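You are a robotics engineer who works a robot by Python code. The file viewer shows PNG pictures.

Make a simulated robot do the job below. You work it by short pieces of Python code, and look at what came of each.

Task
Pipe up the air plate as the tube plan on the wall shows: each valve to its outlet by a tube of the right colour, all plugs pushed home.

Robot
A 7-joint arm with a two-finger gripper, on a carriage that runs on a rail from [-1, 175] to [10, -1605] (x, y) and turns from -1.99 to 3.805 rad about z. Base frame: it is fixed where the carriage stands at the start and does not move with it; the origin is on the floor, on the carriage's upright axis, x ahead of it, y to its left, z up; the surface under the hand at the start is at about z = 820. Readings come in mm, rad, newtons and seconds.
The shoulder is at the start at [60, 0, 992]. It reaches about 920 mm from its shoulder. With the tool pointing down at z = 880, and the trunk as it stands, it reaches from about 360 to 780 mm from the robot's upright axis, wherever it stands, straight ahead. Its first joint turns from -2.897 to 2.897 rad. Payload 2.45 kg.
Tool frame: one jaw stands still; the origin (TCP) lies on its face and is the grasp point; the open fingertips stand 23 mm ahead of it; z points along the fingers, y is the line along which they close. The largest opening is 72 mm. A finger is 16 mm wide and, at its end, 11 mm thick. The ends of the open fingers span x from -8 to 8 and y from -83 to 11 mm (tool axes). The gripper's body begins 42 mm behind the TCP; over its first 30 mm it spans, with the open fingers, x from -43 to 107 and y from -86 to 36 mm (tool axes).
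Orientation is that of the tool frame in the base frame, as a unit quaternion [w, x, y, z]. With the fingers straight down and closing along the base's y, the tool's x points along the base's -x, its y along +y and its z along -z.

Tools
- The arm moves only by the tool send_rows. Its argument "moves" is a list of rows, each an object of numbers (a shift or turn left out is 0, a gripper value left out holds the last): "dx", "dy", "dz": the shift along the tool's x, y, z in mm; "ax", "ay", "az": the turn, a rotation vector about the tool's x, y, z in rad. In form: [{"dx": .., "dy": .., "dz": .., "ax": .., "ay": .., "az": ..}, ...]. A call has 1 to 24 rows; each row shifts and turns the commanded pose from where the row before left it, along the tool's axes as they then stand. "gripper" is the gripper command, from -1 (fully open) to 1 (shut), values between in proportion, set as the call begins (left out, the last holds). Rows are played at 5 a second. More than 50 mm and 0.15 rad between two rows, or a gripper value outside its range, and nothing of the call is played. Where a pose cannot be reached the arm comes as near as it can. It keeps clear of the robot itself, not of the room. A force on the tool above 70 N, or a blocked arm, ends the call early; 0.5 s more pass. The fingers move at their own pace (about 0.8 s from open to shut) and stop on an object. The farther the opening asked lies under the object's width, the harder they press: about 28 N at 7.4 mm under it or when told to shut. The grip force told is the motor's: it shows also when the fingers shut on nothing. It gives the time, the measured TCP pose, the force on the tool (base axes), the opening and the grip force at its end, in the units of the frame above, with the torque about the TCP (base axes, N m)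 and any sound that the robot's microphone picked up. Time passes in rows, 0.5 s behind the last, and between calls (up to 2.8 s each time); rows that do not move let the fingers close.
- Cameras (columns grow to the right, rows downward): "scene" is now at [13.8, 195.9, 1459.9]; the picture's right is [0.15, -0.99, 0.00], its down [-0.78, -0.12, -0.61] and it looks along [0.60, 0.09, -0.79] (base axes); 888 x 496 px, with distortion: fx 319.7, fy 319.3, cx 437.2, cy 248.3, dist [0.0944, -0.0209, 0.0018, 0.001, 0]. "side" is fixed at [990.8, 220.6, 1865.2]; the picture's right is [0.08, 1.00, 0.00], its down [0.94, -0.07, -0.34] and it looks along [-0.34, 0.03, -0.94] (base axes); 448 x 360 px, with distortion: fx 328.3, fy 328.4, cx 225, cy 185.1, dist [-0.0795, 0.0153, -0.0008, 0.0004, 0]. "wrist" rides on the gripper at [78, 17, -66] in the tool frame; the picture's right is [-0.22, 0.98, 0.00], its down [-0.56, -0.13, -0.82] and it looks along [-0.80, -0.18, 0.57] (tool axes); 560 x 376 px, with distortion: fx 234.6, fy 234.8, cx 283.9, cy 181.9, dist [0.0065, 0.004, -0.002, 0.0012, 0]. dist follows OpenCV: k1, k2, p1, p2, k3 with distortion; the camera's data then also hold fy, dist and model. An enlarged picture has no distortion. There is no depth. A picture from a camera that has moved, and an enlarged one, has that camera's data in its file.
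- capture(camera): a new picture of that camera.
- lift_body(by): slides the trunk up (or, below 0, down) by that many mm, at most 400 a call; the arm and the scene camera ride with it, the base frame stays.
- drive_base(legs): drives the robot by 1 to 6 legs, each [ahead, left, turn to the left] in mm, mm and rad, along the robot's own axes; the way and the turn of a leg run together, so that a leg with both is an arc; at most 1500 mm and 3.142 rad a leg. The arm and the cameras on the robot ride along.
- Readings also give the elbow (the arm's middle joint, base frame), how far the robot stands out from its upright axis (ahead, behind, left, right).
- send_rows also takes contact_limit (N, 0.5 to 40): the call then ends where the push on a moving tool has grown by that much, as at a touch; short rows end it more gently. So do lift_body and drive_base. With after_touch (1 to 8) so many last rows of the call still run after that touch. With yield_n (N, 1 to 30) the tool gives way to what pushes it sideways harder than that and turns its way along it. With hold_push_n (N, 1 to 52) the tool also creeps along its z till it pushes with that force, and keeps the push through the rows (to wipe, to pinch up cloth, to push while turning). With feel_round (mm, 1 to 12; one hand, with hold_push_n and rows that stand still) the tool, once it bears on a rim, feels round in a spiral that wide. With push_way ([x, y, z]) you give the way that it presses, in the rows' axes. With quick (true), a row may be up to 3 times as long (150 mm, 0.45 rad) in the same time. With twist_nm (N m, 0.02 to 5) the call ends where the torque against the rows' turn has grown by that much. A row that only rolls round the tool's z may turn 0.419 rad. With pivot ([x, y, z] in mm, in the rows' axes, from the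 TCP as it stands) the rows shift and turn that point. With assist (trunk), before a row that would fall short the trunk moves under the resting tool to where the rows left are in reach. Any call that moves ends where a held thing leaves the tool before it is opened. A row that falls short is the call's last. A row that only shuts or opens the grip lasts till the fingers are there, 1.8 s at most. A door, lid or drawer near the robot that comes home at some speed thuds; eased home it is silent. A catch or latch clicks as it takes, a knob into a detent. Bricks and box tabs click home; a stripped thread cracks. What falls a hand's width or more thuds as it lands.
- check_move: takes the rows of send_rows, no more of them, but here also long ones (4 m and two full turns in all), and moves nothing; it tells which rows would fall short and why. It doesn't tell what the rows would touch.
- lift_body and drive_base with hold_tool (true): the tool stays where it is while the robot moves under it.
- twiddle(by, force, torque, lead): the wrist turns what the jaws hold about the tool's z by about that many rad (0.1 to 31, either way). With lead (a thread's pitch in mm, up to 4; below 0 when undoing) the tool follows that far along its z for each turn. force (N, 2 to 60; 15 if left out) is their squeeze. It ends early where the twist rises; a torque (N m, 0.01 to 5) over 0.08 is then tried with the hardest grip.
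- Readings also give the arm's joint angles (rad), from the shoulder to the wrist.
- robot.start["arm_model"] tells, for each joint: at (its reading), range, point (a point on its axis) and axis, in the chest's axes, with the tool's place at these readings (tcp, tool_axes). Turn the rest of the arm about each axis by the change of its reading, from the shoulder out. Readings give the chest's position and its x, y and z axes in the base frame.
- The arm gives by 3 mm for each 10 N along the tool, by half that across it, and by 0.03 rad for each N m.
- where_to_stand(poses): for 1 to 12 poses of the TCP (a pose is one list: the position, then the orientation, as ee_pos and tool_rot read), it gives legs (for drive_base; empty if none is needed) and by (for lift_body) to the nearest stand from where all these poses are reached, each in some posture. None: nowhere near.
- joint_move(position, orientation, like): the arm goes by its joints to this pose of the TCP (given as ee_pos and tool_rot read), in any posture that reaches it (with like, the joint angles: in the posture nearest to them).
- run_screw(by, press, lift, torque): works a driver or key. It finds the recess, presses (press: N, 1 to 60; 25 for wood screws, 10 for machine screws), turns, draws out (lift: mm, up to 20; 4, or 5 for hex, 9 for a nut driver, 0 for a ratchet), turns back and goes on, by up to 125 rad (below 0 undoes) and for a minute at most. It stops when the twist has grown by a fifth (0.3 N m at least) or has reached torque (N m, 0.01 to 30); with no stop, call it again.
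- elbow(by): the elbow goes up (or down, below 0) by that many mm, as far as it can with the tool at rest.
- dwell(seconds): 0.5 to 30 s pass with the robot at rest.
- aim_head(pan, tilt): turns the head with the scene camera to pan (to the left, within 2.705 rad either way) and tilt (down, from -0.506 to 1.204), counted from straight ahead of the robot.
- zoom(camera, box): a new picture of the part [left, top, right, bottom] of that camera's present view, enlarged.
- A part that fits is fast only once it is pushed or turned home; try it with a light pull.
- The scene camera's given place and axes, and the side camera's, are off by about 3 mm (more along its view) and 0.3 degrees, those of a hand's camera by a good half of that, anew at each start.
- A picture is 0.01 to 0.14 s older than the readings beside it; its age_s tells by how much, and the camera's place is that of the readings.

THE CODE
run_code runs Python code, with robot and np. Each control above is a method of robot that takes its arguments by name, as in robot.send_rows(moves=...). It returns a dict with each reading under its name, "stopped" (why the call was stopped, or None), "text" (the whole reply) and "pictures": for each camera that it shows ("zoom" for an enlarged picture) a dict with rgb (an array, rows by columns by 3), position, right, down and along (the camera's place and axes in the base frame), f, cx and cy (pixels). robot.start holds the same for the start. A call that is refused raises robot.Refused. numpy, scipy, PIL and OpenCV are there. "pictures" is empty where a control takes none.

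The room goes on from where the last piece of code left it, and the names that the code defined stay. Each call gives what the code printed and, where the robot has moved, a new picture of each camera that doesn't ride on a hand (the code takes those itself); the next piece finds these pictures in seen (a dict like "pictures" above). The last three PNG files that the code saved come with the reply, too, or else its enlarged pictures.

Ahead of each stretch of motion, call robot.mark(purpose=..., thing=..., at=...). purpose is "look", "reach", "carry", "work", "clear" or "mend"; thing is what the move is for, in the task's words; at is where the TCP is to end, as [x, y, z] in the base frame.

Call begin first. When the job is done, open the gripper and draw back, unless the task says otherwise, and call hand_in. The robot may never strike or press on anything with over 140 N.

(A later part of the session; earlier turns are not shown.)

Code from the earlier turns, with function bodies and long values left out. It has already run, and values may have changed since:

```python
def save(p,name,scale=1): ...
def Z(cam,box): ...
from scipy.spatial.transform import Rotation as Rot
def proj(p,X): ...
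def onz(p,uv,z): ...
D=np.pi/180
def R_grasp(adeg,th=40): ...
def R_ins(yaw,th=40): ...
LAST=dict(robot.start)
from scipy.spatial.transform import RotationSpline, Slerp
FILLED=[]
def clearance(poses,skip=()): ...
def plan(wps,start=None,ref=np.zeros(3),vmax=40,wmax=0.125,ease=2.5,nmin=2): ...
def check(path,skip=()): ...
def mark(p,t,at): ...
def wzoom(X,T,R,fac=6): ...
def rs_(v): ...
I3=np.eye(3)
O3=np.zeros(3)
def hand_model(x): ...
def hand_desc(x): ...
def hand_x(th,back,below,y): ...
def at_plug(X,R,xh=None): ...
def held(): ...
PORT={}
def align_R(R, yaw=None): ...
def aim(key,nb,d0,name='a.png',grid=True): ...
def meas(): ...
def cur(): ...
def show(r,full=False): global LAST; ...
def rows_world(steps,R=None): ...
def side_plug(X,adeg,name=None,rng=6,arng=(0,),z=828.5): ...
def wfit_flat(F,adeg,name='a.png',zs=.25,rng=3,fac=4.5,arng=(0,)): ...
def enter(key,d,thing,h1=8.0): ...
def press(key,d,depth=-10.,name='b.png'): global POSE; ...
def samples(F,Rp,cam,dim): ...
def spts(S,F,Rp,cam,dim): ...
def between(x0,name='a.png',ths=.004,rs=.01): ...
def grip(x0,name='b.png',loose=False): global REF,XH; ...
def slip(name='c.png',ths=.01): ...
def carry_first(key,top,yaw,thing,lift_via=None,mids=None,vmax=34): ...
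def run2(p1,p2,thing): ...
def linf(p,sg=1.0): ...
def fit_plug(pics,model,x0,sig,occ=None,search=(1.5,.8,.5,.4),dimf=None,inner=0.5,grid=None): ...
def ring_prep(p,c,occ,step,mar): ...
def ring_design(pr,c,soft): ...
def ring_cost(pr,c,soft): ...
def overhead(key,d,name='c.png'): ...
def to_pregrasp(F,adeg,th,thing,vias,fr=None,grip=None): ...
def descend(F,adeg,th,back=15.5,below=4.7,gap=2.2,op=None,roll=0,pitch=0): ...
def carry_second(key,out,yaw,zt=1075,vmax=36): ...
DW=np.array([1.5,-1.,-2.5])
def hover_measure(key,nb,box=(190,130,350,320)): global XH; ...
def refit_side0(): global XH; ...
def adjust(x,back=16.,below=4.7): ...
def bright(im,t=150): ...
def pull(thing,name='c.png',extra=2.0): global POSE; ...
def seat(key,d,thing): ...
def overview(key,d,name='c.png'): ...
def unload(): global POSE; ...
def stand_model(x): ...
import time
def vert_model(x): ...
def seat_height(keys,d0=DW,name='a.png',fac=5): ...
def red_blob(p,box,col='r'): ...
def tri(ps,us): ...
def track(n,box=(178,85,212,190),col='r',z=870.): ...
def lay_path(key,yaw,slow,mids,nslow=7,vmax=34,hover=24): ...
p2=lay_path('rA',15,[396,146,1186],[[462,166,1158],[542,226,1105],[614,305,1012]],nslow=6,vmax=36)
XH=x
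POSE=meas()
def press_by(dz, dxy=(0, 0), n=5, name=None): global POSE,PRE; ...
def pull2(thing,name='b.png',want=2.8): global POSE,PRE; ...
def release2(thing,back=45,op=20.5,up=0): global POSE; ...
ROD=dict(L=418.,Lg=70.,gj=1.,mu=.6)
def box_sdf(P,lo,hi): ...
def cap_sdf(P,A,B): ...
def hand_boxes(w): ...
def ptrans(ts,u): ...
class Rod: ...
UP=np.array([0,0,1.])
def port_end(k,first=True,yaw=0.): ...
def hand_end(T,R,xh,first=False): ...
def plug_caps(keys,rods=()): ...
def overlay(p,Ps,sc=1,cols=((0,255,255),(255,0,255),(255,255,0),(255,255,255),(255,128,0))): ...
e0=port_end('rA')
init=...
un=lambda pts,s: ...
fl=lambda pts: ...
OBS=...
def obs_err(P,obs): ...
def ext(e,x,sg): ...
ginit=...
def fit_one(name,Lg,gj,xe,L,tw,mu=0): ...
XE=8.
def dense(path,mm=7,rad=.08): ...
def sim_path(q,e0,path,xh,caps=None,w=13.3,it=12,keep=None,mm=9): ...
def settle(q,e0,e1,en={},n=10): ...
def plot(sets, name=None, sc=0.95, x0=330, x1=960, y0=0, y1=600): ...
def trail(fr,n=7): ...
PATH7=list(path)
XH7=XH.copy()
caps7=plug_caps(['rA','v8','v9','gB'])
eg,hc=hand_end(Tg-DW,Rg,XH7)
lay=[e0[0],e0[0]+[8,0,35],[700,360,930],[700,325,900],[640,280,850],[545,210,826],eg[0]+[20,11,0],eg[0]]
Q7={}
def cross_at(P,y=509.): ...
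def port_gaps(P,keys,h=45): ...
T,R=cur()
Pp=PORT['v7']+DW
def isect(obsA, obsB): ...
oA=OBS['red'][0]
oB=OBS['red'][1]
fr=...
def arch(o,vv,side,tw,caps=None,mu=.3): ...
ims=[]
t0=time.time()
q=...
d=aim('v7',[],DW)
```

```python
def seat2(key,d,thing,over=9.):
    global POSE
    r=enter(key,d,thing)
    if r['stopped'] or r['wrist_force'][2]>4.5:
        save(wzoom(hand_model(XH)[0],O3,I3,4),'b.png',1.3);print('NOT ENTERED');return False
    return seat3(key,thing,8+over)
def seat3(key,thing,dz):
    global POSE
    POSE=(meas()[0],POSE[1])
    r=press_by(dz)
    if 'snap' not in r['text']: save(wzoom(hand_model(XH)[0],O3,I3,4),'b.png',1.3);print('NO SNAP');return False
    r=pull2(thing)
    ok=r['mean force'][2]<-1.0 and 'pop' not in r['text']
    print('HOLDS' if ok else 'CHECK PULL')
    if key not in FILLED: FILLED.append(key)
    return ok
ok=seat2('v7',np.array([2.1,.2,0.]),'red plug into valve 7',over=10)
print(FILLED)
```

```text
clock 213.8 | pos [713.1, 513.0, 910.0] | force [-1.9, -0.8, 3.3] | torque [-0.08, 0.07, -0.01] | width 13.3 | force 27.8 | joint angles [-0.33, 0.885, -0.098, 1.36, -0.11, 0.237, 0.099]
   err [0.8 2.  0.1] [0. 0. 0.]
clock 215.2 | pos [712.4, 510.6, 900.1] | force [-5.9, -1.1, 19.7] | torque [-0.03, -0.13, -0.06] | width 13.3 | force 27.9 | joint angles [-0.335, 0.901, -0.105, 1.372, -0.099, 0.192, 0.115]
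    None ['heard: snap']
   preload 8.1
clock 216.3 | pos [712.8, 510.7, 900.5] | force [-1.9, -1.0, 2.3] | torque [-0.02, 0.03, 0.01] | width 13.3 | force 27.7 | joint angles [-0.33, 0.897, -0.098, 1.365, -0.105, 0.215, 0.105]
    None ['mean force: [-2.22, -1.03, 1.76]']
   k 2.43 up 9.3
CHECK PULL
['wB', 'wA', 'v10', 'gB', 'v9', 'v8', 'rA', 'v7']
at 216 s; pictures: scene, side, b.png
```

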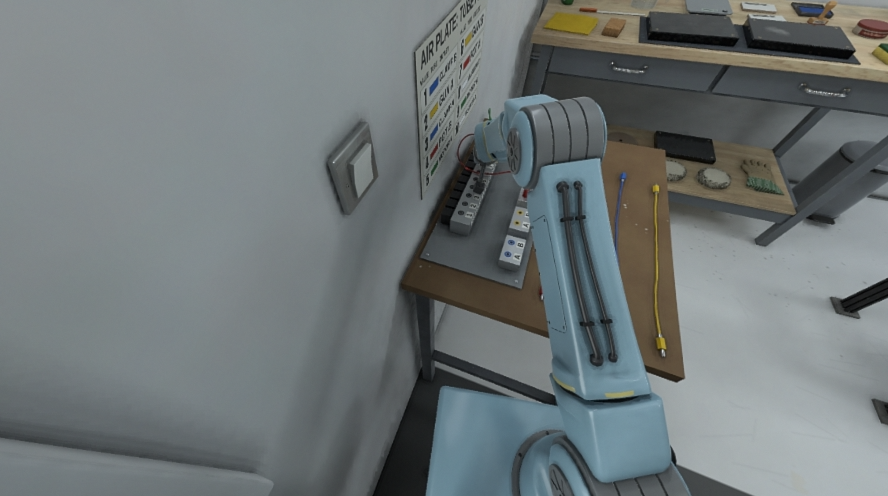

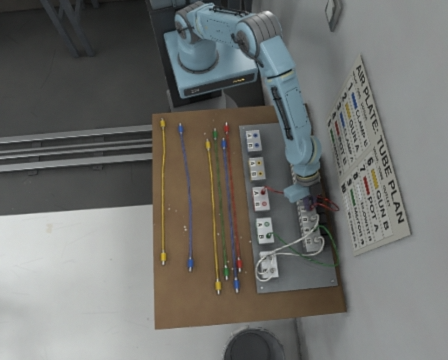

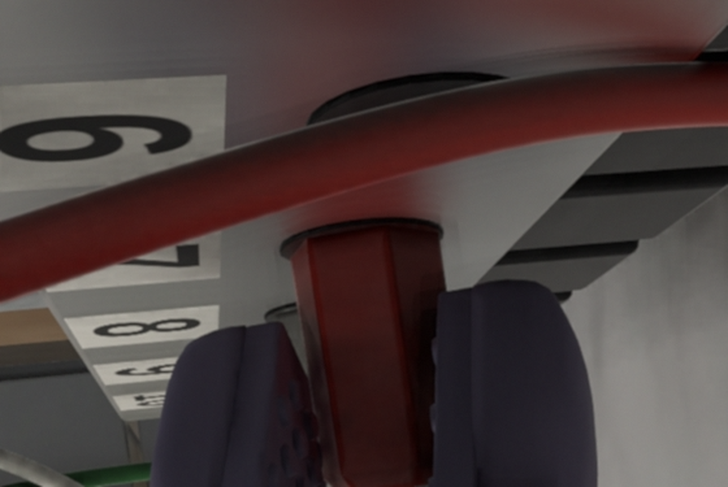

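```python
def pull2(thing,name='b.png',want=2.8,k=1.95):
    global POSE,KZ
    T,R=cur();f=LAST['wrist_force'][2];up=(f+want)/k
    mark('work','light pull on '+thing,T);n=3 if up>4 else 1
    r=robot.send_rows(moves=rows_world([[0,0,up/n]]*n)+[{},{}]);show(r);f2=r['mean force'][2]
    if f2>-1.2 and 'pop' not in r['text'] and abs(meas()[0][2]-T[2])<2.5:
        r=robot.send_rows(moves=rows_world([[0,0,(f2+want)/k]])+[{},{}]);show(r)
    POSE=(meas()[0],R);KZ=k
    if name: save(wzoom(hand_model(XH)[0],O3,I3,4),name,1.3)
    return r
r=pull2('red plug in valve 7')
if r['mean force'][2]<-1.2 and 'pop' not in r['text']:
    r=release2('red plug in valve 7');print(seat_height(['v7','v8']))
    save(Z('side',[235,160,355,290]),'c.png',2)
```

```text
clock 217.0 | pos [711.7, 511.2, 900.1] | force [-2.5, -0.1, -1.4] | torque [-0.01, 0.05, -0.03] | width 13.3 | force 27.8 | joint angles [-0.328, 0.897, -0.096, 1.361, -0.106, 0.223, 0.103]
    None ['mean force: [-2.13, -1.29, -1.88]']
clock 218.5 | pos [685.1, 503.8, 935.0] | force [0.5, 0.3, -0.5] | torque [0.04, 0.01, 0.0] | width 20.3 | force 0.0 | joint angles [-0.349, 0.787, -0.112, 1.478, -0.105, 0.218, 0.11]
   err [1.3 0.9 0.5] [-0.01  0.26 -0.11]
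   v7 plug [-10.9  -2.2   0.5] (0.035, 60) face over ring foot -2.10
   v8 plug [ 1.   0.7 -2.2] (0.02, 48) face over ring foot 1.15
{'v7': np.float64(-2.0999999999999783), 'v8': np.float64(1.1500000000000101)}
at 218 s; pictures: scene, side, b.png, a.png, c.png
```

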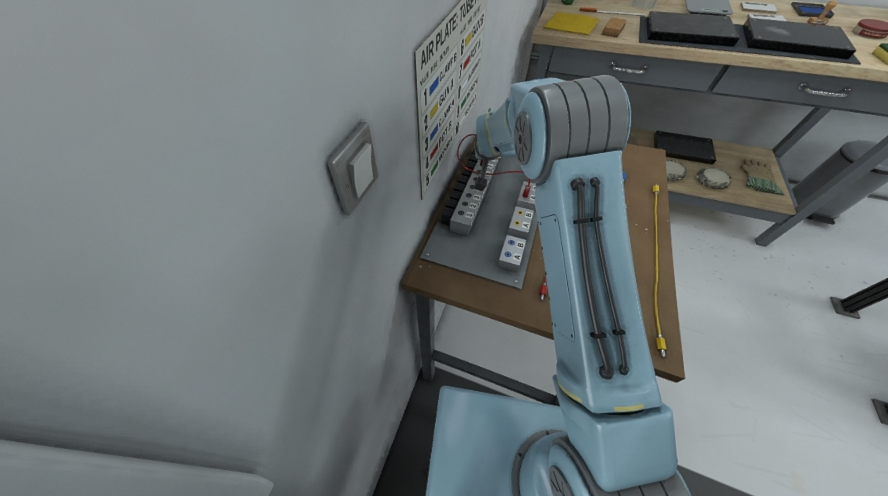

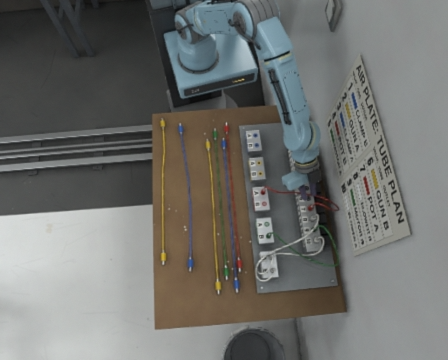

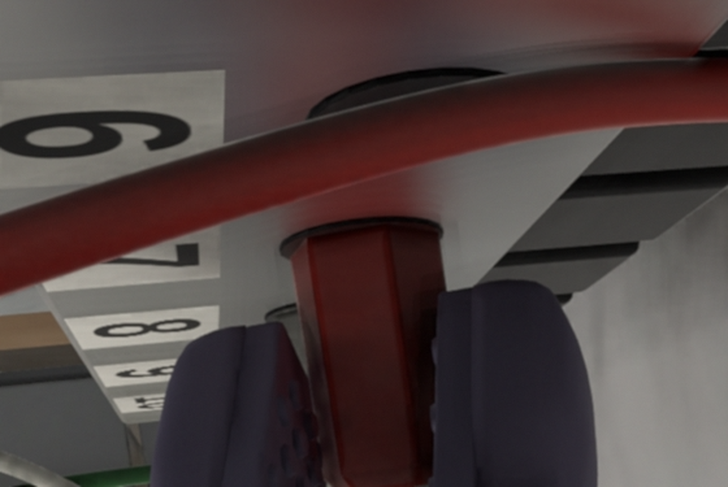

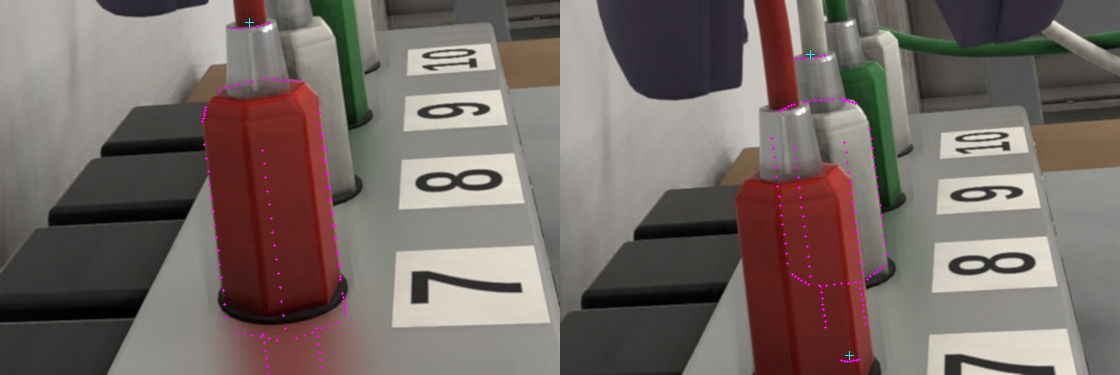

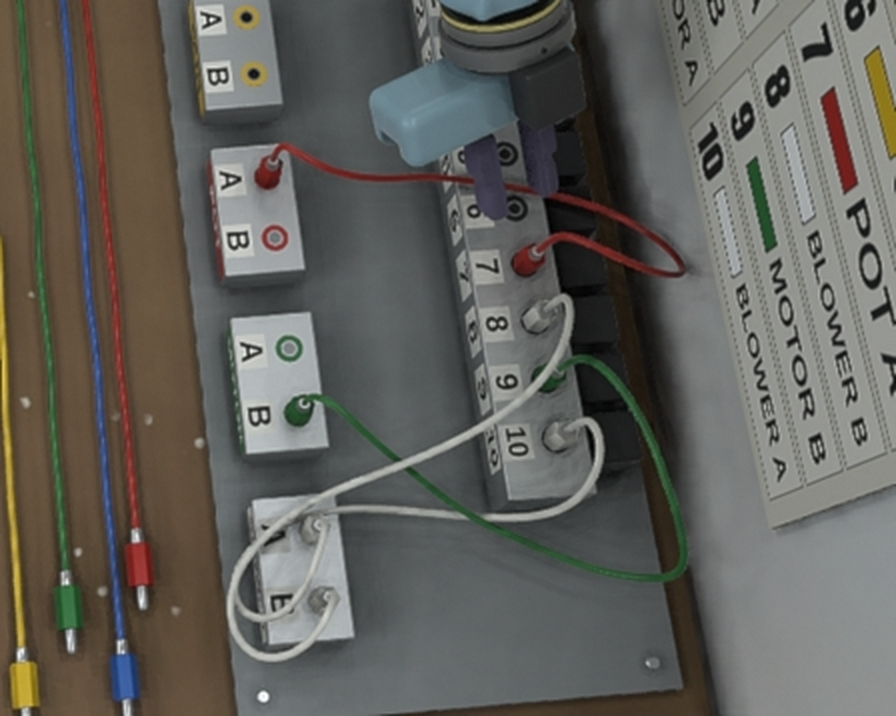

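```python
def table_end(F,adeg,z=826.5):
    a=np.array([np.cos(adeg*D),np.sin(adeg*D),0]);return (np.r_[F[:2],z]-a*32,a,UP.copy())
def sim_first(q,e1,path,xh,caps=None,mm=9):
    fr=[]
    for T,R in dense(path,mm):
        e0_,hc=hand_end(T-DW,R,xh,True);en=dict(hand=(T-DW,R,13.3),hcaps=hc,caps=caps)
        for k in range(3):
            if q.relax(ext(e0_,XE,1),ext(e1,XE,-1),en,it=12,tol=.05)<12: break
        fr.append((q.P.copy(),T-DW,R,q.tw))
    return fr
def lay_init(T,R,xh,e1,beta=0):
    e0_,hc=hand_end(T-DW,R,xh,True);b=np.array([np.cos(beta*D),np.sin(beta*D),0]);p=e0_[0];m=e1[0]-e1[1]*45+[0,0,12]
    X=[p,p+[0,0,30]+b*8,p+[0,0,35]+b*40,p+b*60-[0,0,10],(p+b*60+m)/2-[0,0,10],m,e1[0]]
    q=Rod(X,0.,gj=1e-3);en=dict(hand=(T-DW,R,13.3),hcaps=hc)
    settle(q,e0_,e1,en,n=12);q.p['gj']=ROD['gj'];q.off=None;q.tw=0.
    return q
el=table_end([452.7,158.3],208);ims=[]
print('second-carry start twist for the fitted case',[round(f[3]/D) for f in fr[:1]], round(settle(Rod(lay,75*D),e0,eg,dict(caps=caps7)).tw/D))
for i0 in (13,15,17):
    T,R=p2[i0];q=lay_init(T,R,XH7,el,-20);f1=sim_first(q,el,p2[i0:]+[at_plug(PORT['rA']+DW,p2[-1][1])],XH7)
    print(i0,f1[0][0][0].round(0),[round(f[3]/D) for f in f1[::5]],round(q.tw/D));ims.append(plot([(f[0],c,w) for f,(_,c,w) in zip([f1[i] for i in np.linspace(0,len(f1)-1,4).astype(int)],trail(f1,4))],sc=.8))
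save(np.hstack(ims),'a.png')
```

```text
second-carry start twist for the fitted case [25] 35
13 [ 545.  231. 1143.] [0, -3, -3, -7, -17, -26, -20, -9, -1] -1
15 [ 581.  269. 1101.] [0, -2, -9, -21, -23, -10, -1] 3
17 [ 612.  306. 1054.] [0, -11, -17, -8, 3] 9
at 218 s; pictures: a.png
```

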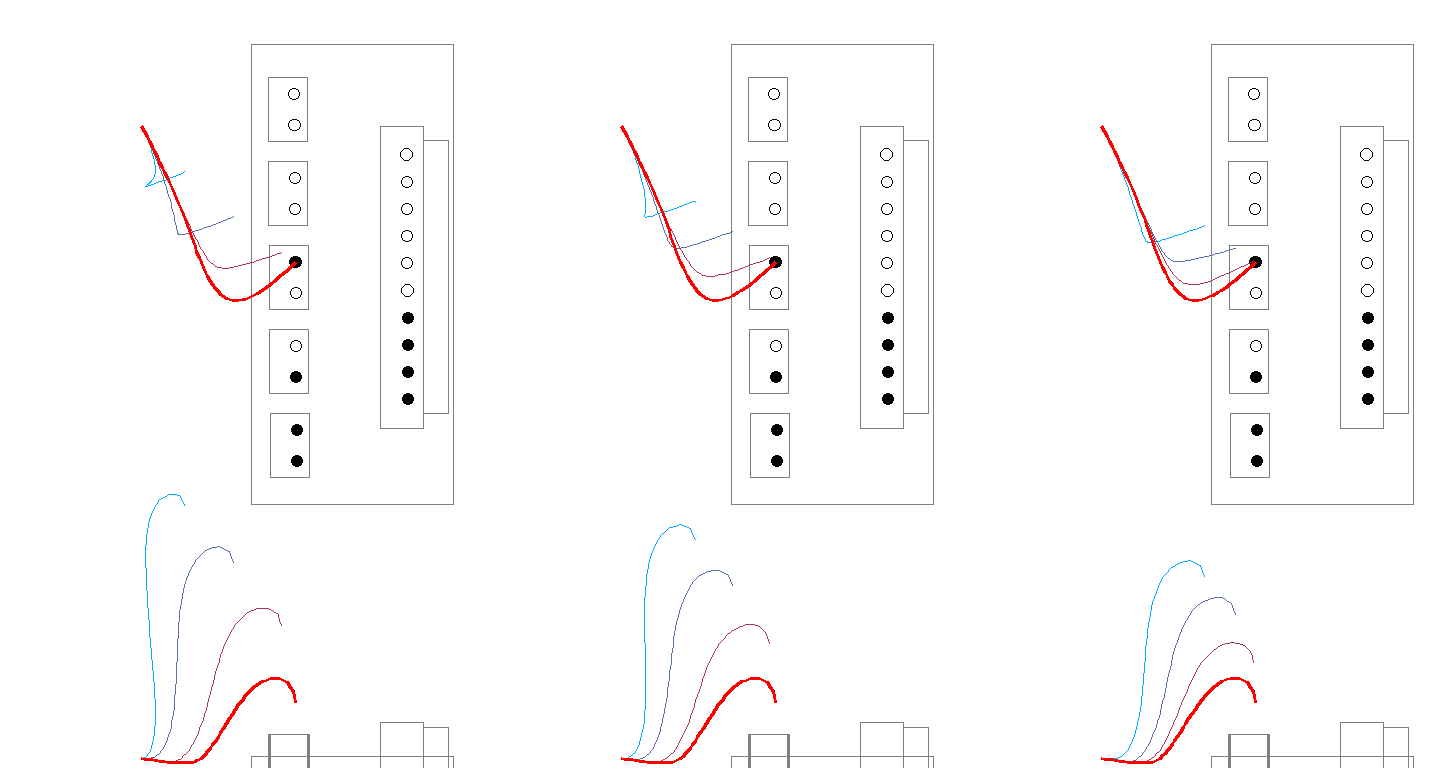

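```python
RODS={}
q=Q7[75].copy();e7=hand_end(*[(a-DW if i==0 else a) for i,a in enumerate(at_plug(PORT['v7']+DW,PATH7[-1][1],XH7))],XH7)[0]
q=settle(Rod(init,30*D,mu=0),e0,e7,{},n=3);print(cross_at(q.P));
best=None
for tw in (20,40,60,80):
    q=settle(Rod(init,tw*D,mu=0),e0,e7,{},n=10);c=cross_at(q.P);print(tw,c)
    if c and (best is None or abs(c[0][0]-681)<best[0]): best=(abs(c[0][0]-681),q)
RODS['v7']=best[1]
RODS['v9']=settle(Rod(ginit,0.,mu=0),port_end('gB'),port_end('v9',False),{},n=8)
XN=hand_x(40,16.5,5.4,-7.1)
def first_path(key,yaw,slow,mids,xh=XN,R0=None,hover=24,vmax=36,start=None):
    th=xh[3]/D;R0=R_ins(4,th) if R0 is None else R0;Rw=R_ins(yaw,th);Pp=PORT[key]+DW;Rm=Slerp([0,1],Rot.from_matrix(np.array([R0,Rw])))
    u=(Pp-np.array(mids[-1]))*[1,1,0];u/=np.linalg.norm(u)
    wps=[at_plug(m,Rm((i+1)/(len(mids)+.5)).as_matrix(),xh) for i,m in enumerate(mids)]+[at_plug(Pp-u*12+[0,0,70],Rw,xh),at_plug(Pp+[0,0,hover],Rw,xh)]
    return plan(wps,start=start or at_plug(slow,R0,xh),ref=hand_model(xh)[0],vmax=vmax,wmax=.115)
def second_path(F,adeg,key,yaw,mids,fr,xh=XN,start=None,vmax=30,hover=22,Rw=None):
    th=xh[3]/D
    if start is None: R0=R_grasp(adeg,th);start=at_plug(np.r_[F[:2],826.5]+DW,R0,xh)
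    R0=start[1];F0=start[0]+R0@hand_model(xh)[0];Rw=R_ins(yaw,th) if Rw is None else Rw;Rm=Slerp([0,1],Rot.from_matrix(np.array([R0,Rw])));Pp=PORT[key]+DW;a=np.array([np.cos(adeg*D),np.sin(adeg*D),0])
    wps=[at_plug(F0-a*8+[0,0,32],Rm(.1).as_matrix(),xh)]+[at_plug(m,Rm(f).as_matrix(),xh) for m,f in zip(mids,fr)]+[at_plug(Pp+[0,0,hover],Rw,xh)]
    return plan(wps,start=start,ref=hand_model(xh)[0],vmax=vmax,wmax=.125,ease=2.5)
def sim_tube(vk,ok,F,adeg,pA,i0,off,pB,filled,rods,xh=XN):
    el=table_end(F,adeg);T,R=pA[i0];q=lay_init(T,R,xh,el,-20);caps=plug_caps(filled,rods)
    q.relax(ext(hand_end(T-DW,R,xh,True)[0],XE,1),ext(el,XE,-1),{},it=1);q.off+=off*D/2;q.tw+=off*D/2
    f1=sim_first(q,el,[pA[i0],pA[i0+1]],xh,caps);q.off+=off*D/2;q.tw+=off*D/2
    f1+=sim_first(q,el,pA[i0+1:]+[at_plug(PORT[vk]+DW,pA[-1][1],xh)],xh,caps)
    ev=hand_end(f1[-1][1],f1[-1][2],xh,True)[0];caps=plug_caps(filled+[vk],rods);settle(q,ev,el,dict(caps=caps));out=[]
    for p in pB:
        q2=q.copy();f2=sim_path(q2,ev,p+[at_plug(PORT[ok]+DW,p[-1][1],xh)],xh,caps)
        eo=hand_end(f2[-1][1],f2[-1][2],xh)[0];settle(q2,ev,eo,dict(caps=plug_caps(filled+[vk,ok],rods)));out.append((q2,f2))
    return q,f1,out
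pA=first_path('v6',20,[515,166,1186],[[560,225,1148],[598,320,1085],[648,430,1005]])
Fy=np.array([565,188.]);yaws=(30,68,95)
pB=[second_path(Fy,246,'yB',yw,[[575,265,925],[588,350,925]],[.65,.98]) for yw in yaws]
ims=[];t0=time.time()
for off in (0,-80,-160):
    q,f1,out=sim_tube('v6','yB',Fy,246,pA,6,off,pB,list(FILLED),list(RODS.values()))
    print(off,round(q.tw/D),[(round(o[0].tw/D),port_gaps(o[0].P,[k for k in PORT if k not in FILLED+['v6','yB']],40)) for o in out],round(time.time()-t0))
    ims.append(plot([(r_.P,'gray',2) for r_ in RODS.values()]+[(q.P,'black',1)]+[(o[0].P,c,2) for o,c in zip(out,('red','green','blue'))],sc=1.,x0=430,x1=930,y0=150))
save(np.hstack(ims),'a.png')
```

```text
[(664, 880)]
20 [(659, 880)]
40 [(670, 880)]
60 [(684, 879)]
80 [(691, 879)]
0 -102 [(-65, {'rB': 11.6}), (-44, {}), (-47, {})] 15
-80 -178 [(-97, {}), (-10, {}), (-34, {})] 35
-160 -254 [(-47, {}), (-78, {}), (-98, {})] 56
at 218 s; pictures: a.png
```

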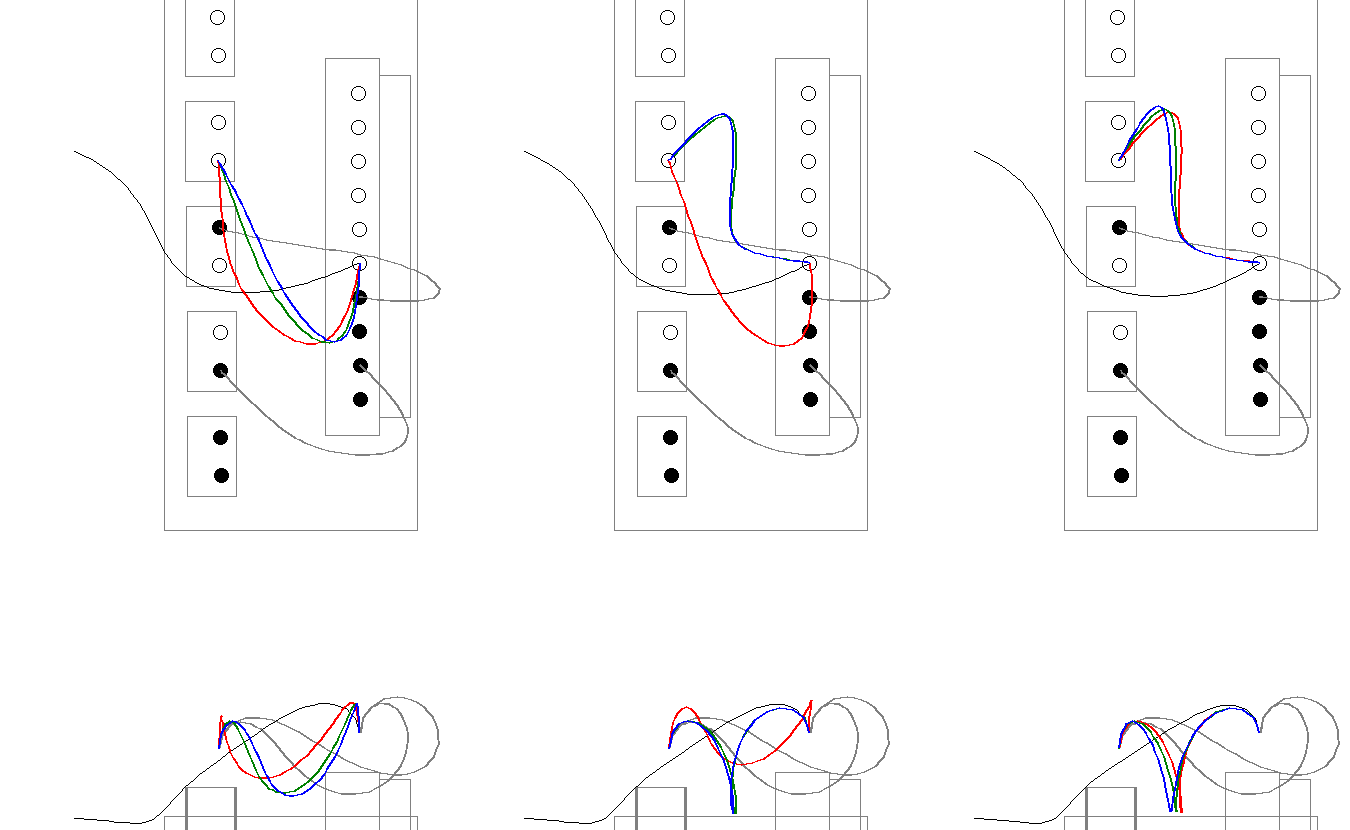

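```python
F4,a4=side_plug([448,200],180,'b.png',arng=(-6,0,6))
r=to_pregrasp(F4,a4,40,'yellow tube plug',[[625,450,985],[545,270,950]],fr=[.15,.75])
if not r['stopped']:
    F,ad=wfit_flat(F4,a4)
    save(Z('side',[235,160,355,290]),'c.png',2)
```

```text
side plug [447.8 199.7 828.5] 183.8 (0.022, 106)
rows 17 clear {'fing': (27.8, 'table'), 'fing_p': (20.6, 'v7'), 'body': (43.4, 'table'), 'body_p': (71.9, 'rA'), 'cam': (47.5, 'manif'), 'cam_p': (121.4, 'rA')} | every row is in reach
clock 222.2 | pos [494.2, 211.9, 866.8] | force [0.3, 0.3, 0.3] | torque [0.0, 0.02, 0.03] | width 20.3 | force 0.1 | joint angles [0.096, 0.904, -0.079, 1.562, -0.559, 1.88, -0.651]
   err [ 2.3 -0.  -1.9] [ 0.27 -0.19 -0.26]
  wrist plug [447.3 199.8 826.7] 183.9 (0.032, 88)  free z [447.4 199.9 826.9] (0.03, 88)
at 222 s; pictures: scene, side, b.png, a.png, c.png
```

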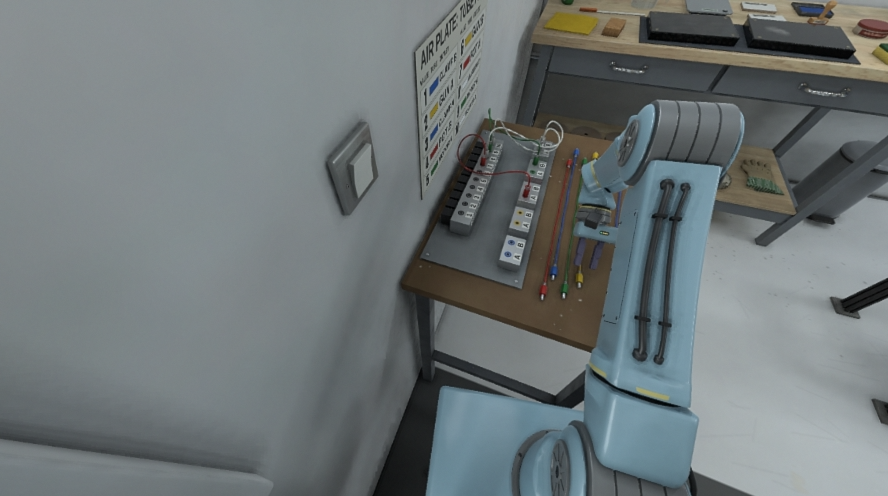

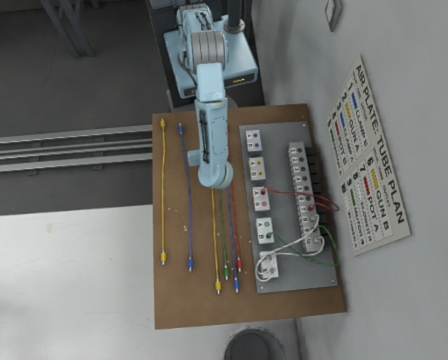

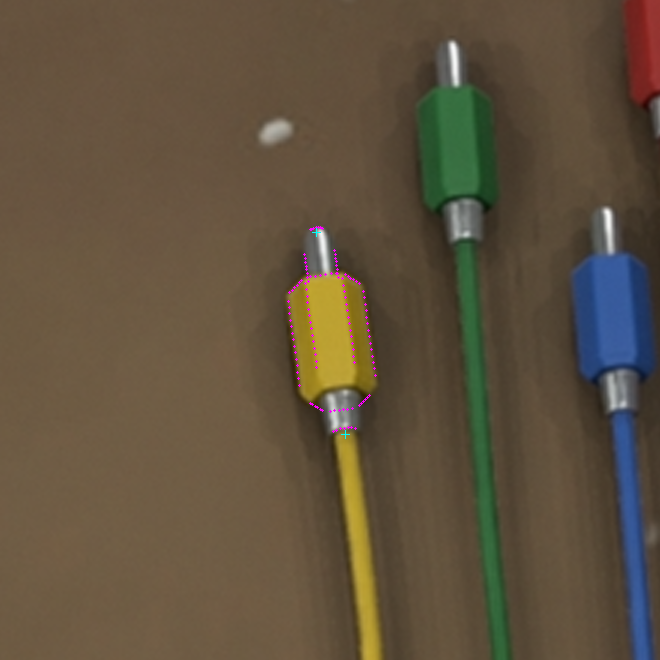

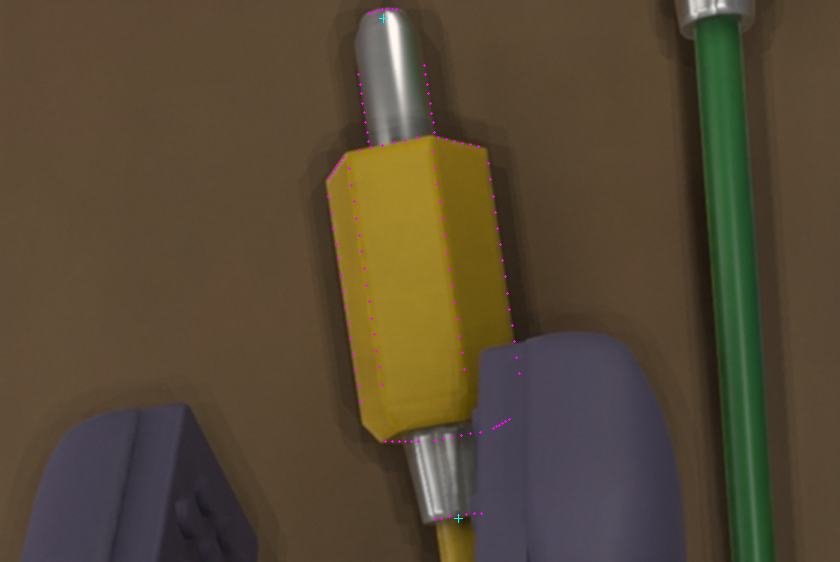

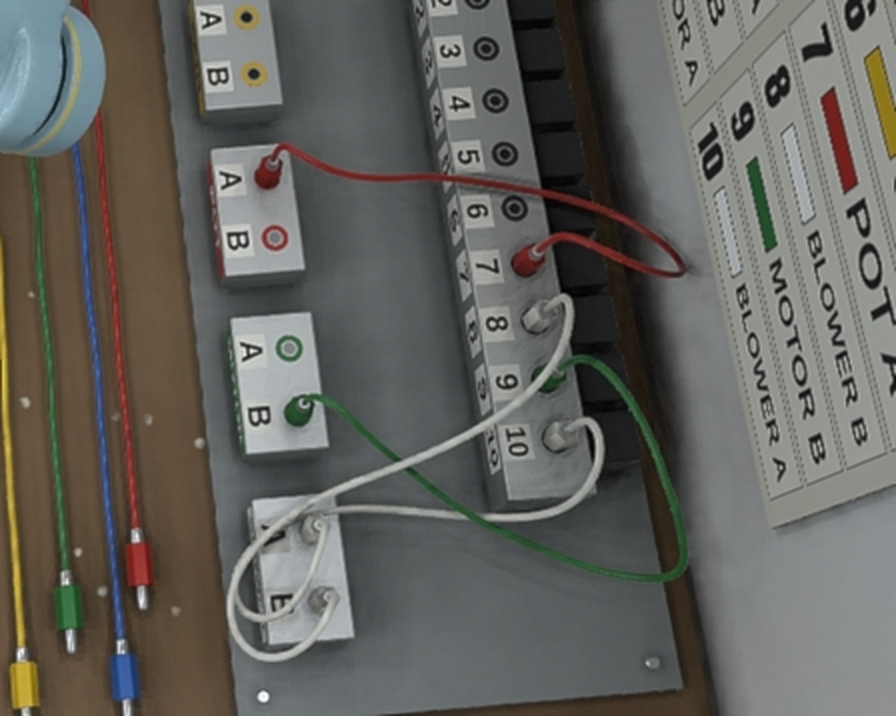

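```python
x=descend(F,ad,40,back=17.2,below=5.2)
```

```text
clock 224.1 | pos [477.5, 212.9, 842.1] | force [0.4, 0.5, 0.3] | torque [-0.01, 0.02, 0.05] | width 20.3 | force 0.1 | joint angles [0.086, 0.922, -0.082, 1.628, -0.504, 1.759, -0.593]
   err [ 1.3  1.3 -0.3] [-0.31 -0.32  0.25]
  between back 16.99 below 5.58 y -10.29 th 40.26 side 0.29 roll -0.0 (0.023, 96)
at 224 s; pictures: scene, side, a.png
```

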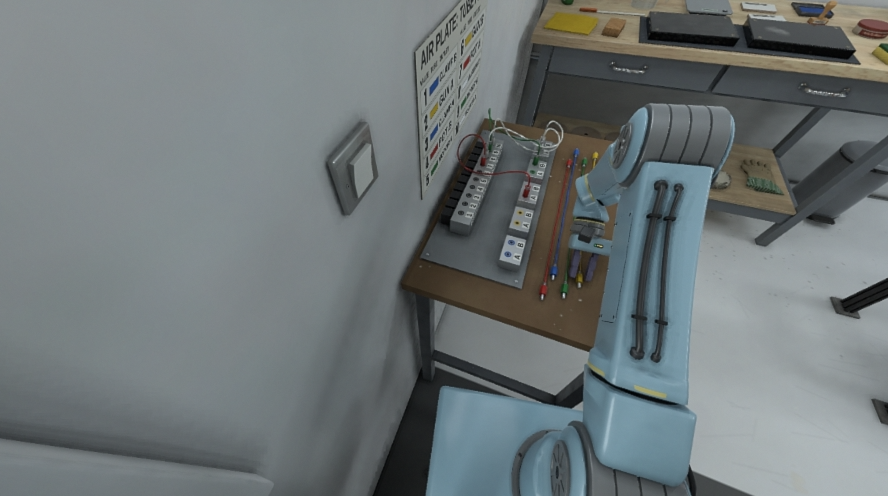

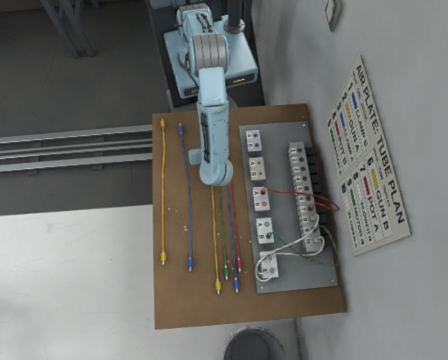

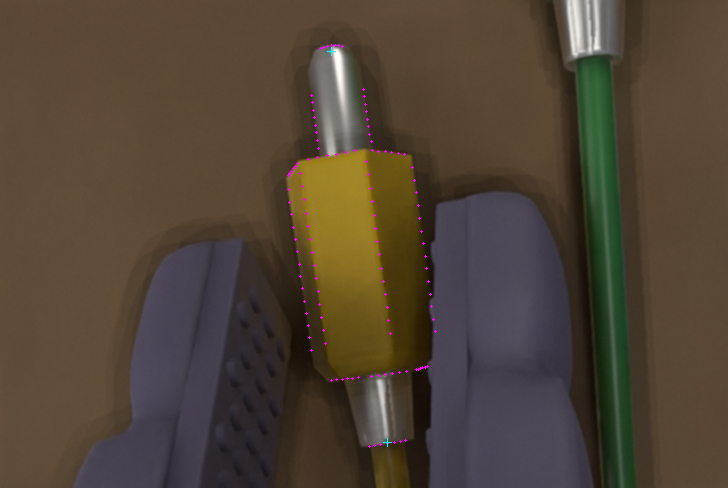

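```python
grip(x)
def carry_valve(key,top,slow,mids,yaw,via=None,nslow=6):
    F0,_=held();T,R=cur();th=XH[3]/D;Rt=R_ins(4,th);Rm=Slerp([0,1],Rot.from_matrix(np.array([R,Rt])));top=np.array(top,float);slow=np.array(slow,float)
    via=via if via is not None else [F0[0]+.25*(top[0]-F0[0]),F0[1]+.6*(top[1]-F0[1]),1020]
    wps=[at_plug(F0+[0,0,45],Rm(.08).as_matrix()),at_plug(via,Rm(.58).as_matrix()),at_plug([top[0]-14,top[1],top[2]-25],Rm(.95).as_matrix()),at_plug(top,Rt)]
    p1=plan(wps,ref=hand_model(XH)[0],vmax=32,wmax=.115)
    p1+=[at_plug(top+(slow-top)*(i+1)/nslow,Rt) for i in range(nslow)]
    Rw=align_R(R_ins(yaw,th));Pp=PORT[key]+DW;Rm=Slerp([0,1],Rot.from_matrix(np.array([Rt,Rw])))
    u=(Pp-np.array(mids[-1]))*[1,1,0];u/=np.linalg.norm(u)
    wps=[at_plug(m,Rm((i+1)/(len(mids)+.5)).as_matrix()) for i,m in enumerate(mids)]+[at_plug(Pp-u*12+[0,0,70],Rw),at_plug(Pp+[0,0,24],Rw)]
    p2=plan(wps,start=p1[-1],ref=hand_model(XH)[0],vmax=36,wmax=.115);p2.append(p2[-1])
    k=min(len(p1)-1,24);al=p1+p2[1:];p1,p2=al[:k+1],al[k:]
    check(al);print('  final',clearance([at_plug(Pp+[0,0,-1],Rw)]),len(p1)-1,len(p2)-1)
    return p1,p2
p1,p2=carry_valve('v6',[495,168,1206],[512,166,1184],[[558,222,1148],[596,318,1085],[648,430,1005]],15)
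```

```text
clock 224.7 | pos [477.5, 212.8, 842.1] | force [0.1, 0.1, 1.0] | torque [0.01, 0.04, -0.02] | width 13.7 | force 27.9 | joint angles [0.086, 0.922, -0.082, 1.628, -0.504, 1.759, -0.593]
    None ['mean force: [-0.22, -0.24, 0.6]']
  gripped back 16.95 below 5.66 y -7.16 th 40.22 side 0.53 roll -0.4 (0.031, 75)
rows 41 clear {'fing': (1.3, 'table'), 'fing_p': (23.4, 'v7'), 'body': (17.3, 'table'), 'body_p': (68.6, 'rA'), 'cam': (34.2, 'manif'), 'cam_p': (140.8, 'rA')} | every row is in reach
  final {'fing': (3.0, 'manif'), 'fing_p': (19.4, 'v7'), 'body': (45.9, 'wall'), 'body_p': (56.6, 'rA'), 'cam': (9.2, 'manif'), 'cam_p': (137.9, 'rA')} 23 18
at 225 s; pictures: scene, side, b.png
```

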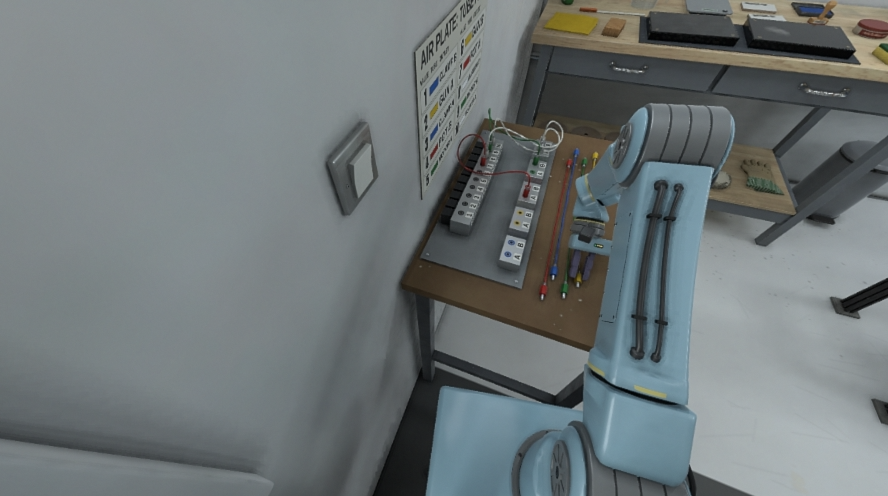

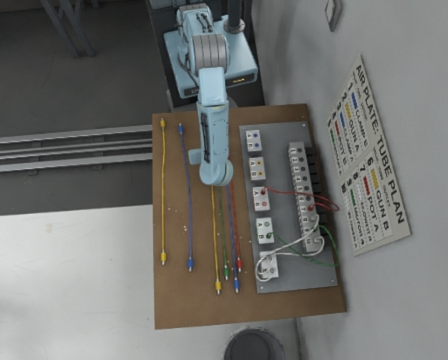

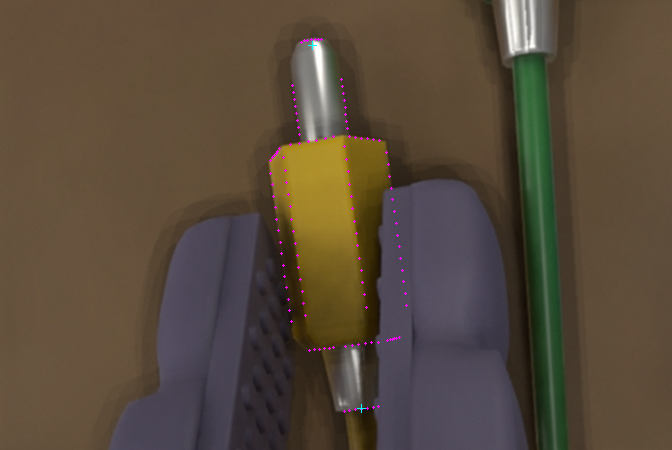

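```python
r=run2(p1,p2,'yellow tube to valve 6');P6=p1+p2[1:];XH6=XH.copy()
if not r['stopped']:
    d,u,v,sc,h,l=hover_measure('v6',[],box=(160,110,340,280))
```

```text
clock 229.7 | pos [498.2, 171.5, 1213.3] | force [0.0, -0.9, -0.4] | torque [0.0, 0.01, -0.03] | width 13.7 | force 28.6 | joint angles [0.096, -0.091, -0.161, 1.922, -0.072, 0.721, -0.38]
   err [ 2.  -0.5 -0.1] [-0.02  0.3   0.03]
clock 233.7 | pos [679.2, 511.1, 923.9] | force [-0.1, -0.3, -0.6] | torque [0.02, 0.03, 0.0] | width 13.7 | force 27.8 | joint angles [-0.464, 0.813, -0.23, 1.484, -0.251, 0.218, 0.438]
   err [ 1.3 -0.4  0.6] [ 0.27  0.09 -0.28]
  now back 17.16 below 5.40 y -7.07 th 41.29 side 0.24 roll -3.0 (0.05, 78)
  d [ 3.24 -1.31 -3.05] (2.08, [0.42]) F-port [-1.45  0.25 24.65] axis [-0.01 -0.   -1.  ]
  overhead: along 0.71 lateral -0.89 (shift 2.05 -1.50) score 31
at 234 s; pictures: scene, side, a.png, c.png, b.png
```

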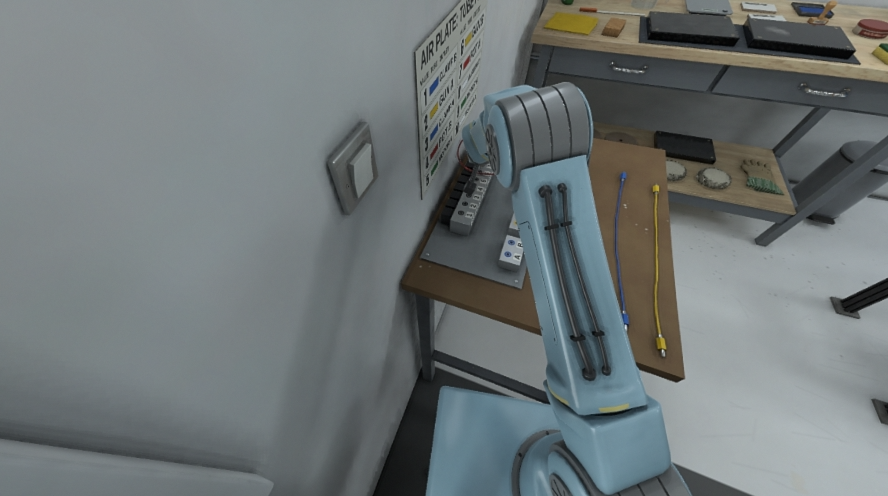

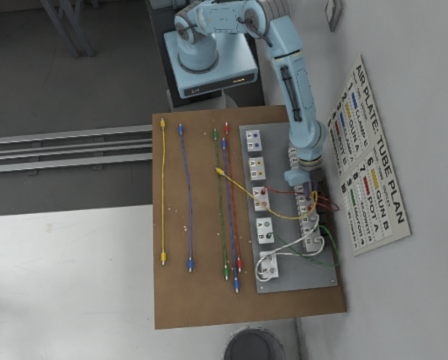

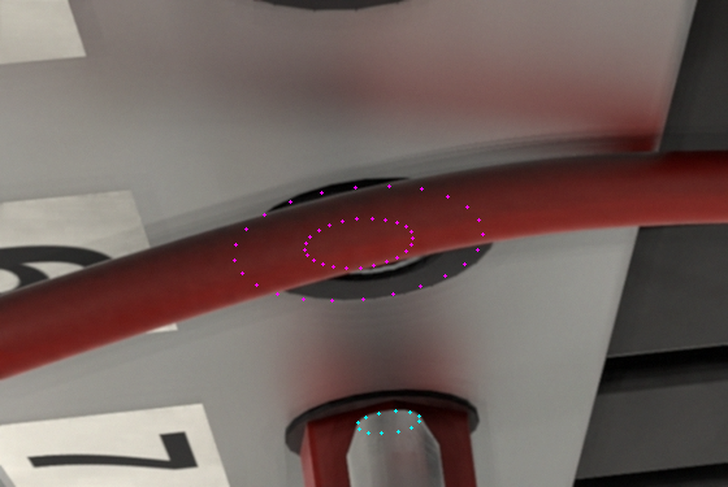

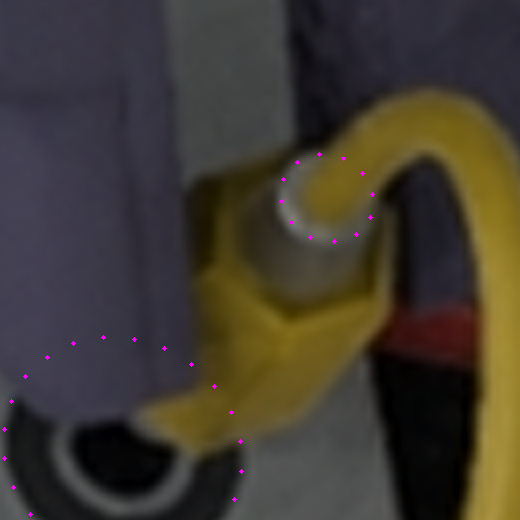

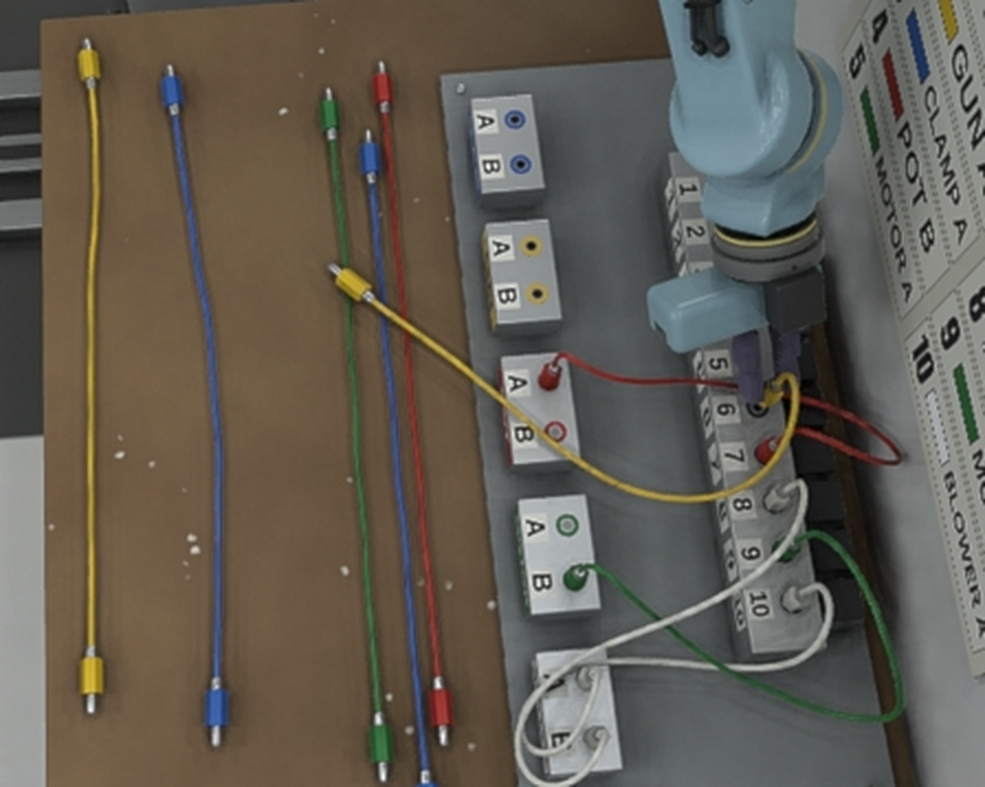

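```python
d5=aim('v5',[],DW);print('F-v6',(held()[0]-PORT['v6']-d5).round(2))
u,v,sc,h,l=overhead('v6',d5,name='b.png');overview('v6',d5)
```

```text
d [ 1.27 -0.58 -2.05] (0.74, [0.87]) F-port [34.51 -0.25 23.66] axis [-0.01 -0.   -1.  ]
F-v6 [ 0.51 -0.48 23.66]
  overhead: along 0.63 lateral -0.59 (shift 0.25 -0.00) score 25
  predicted top: along 0.69 lateral -0.67 (picture: up = along, 25 px/mm)
at 234 s; pictures: a.png, b.png, c.png
```

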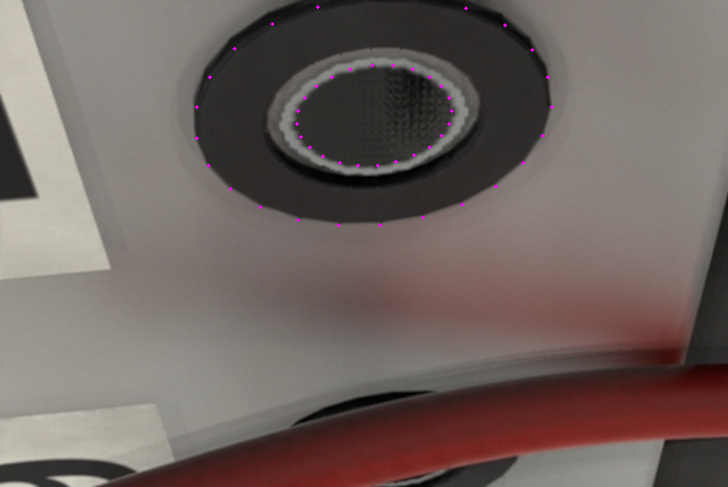

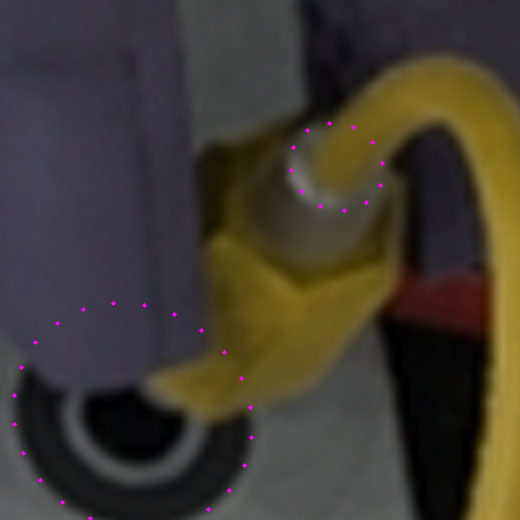

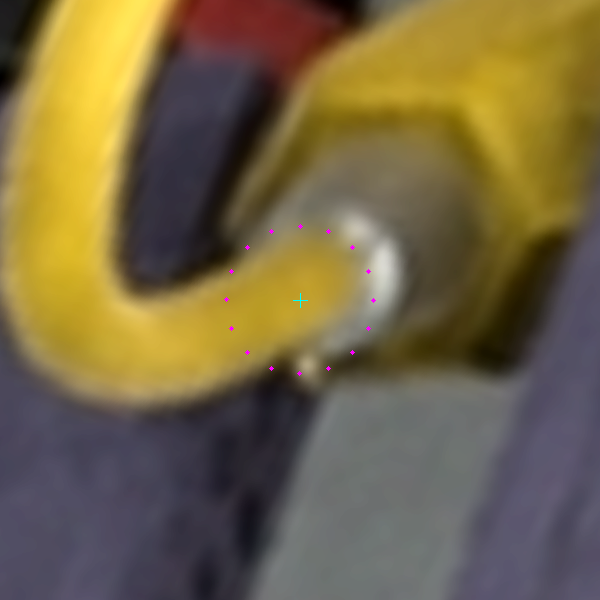

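```python
ok=seat2('v6',d5-h*.15,'yellow plug into valve 6',over=9.5)
```

```text
clock 234.9 | pos [677.8, 512.3, 908.8] | force [3.4, 1.0, 2.8] | torque [0.02, -0.17, 0.01] | width 13.7 | force 27.6 | joint angles [-0.476, 0.836, -0.248, 1.497, -0.237, 0.173, 0.459]
   err [0.1 0.5 1. ] [ 0.05 -0.36 -0.  ]
clock 236.3 | pos [677.4, 511.5, 899.6] | force [-0.7, -0.7, 19.2] | torque [-0.06, -0.18, -0.02] | width 13.7 | force 27.8 | joint angles [-0.487, 0.855, -0.262, 1.504, -0.227, 0.134, 0.478]
    None ['heard: snap']
   preload 8.3
clock 237.4 | pos [677.9, 511.7, 899.9] | force [1.0, 0.0, -2.0] | torque [0.03, 0.01, 0.01] | width 13.7 | force 27.8 | joint angles [-0.476, 0.85, -0.248, 1.496, -0.232, 0.162, 0.463]
    None ['mean force: [1.04, -0.24, -1.0]']
clock 238.1 | pos [678.4, 512.9, 898.7] | force [-1.4, -0.6, -5.7] | torque [0.04, 0.1, -0.01] | width 13.7 | force 28.3 | joint angles [-0.473, 0.85, -0.243, 1.494, -0.234, 0.171, 0.459]
    None ['mean force: [-0.81, -0.31, -5.18]']
HOLDS
at 238 s; pictures: scene, side, b.png
```

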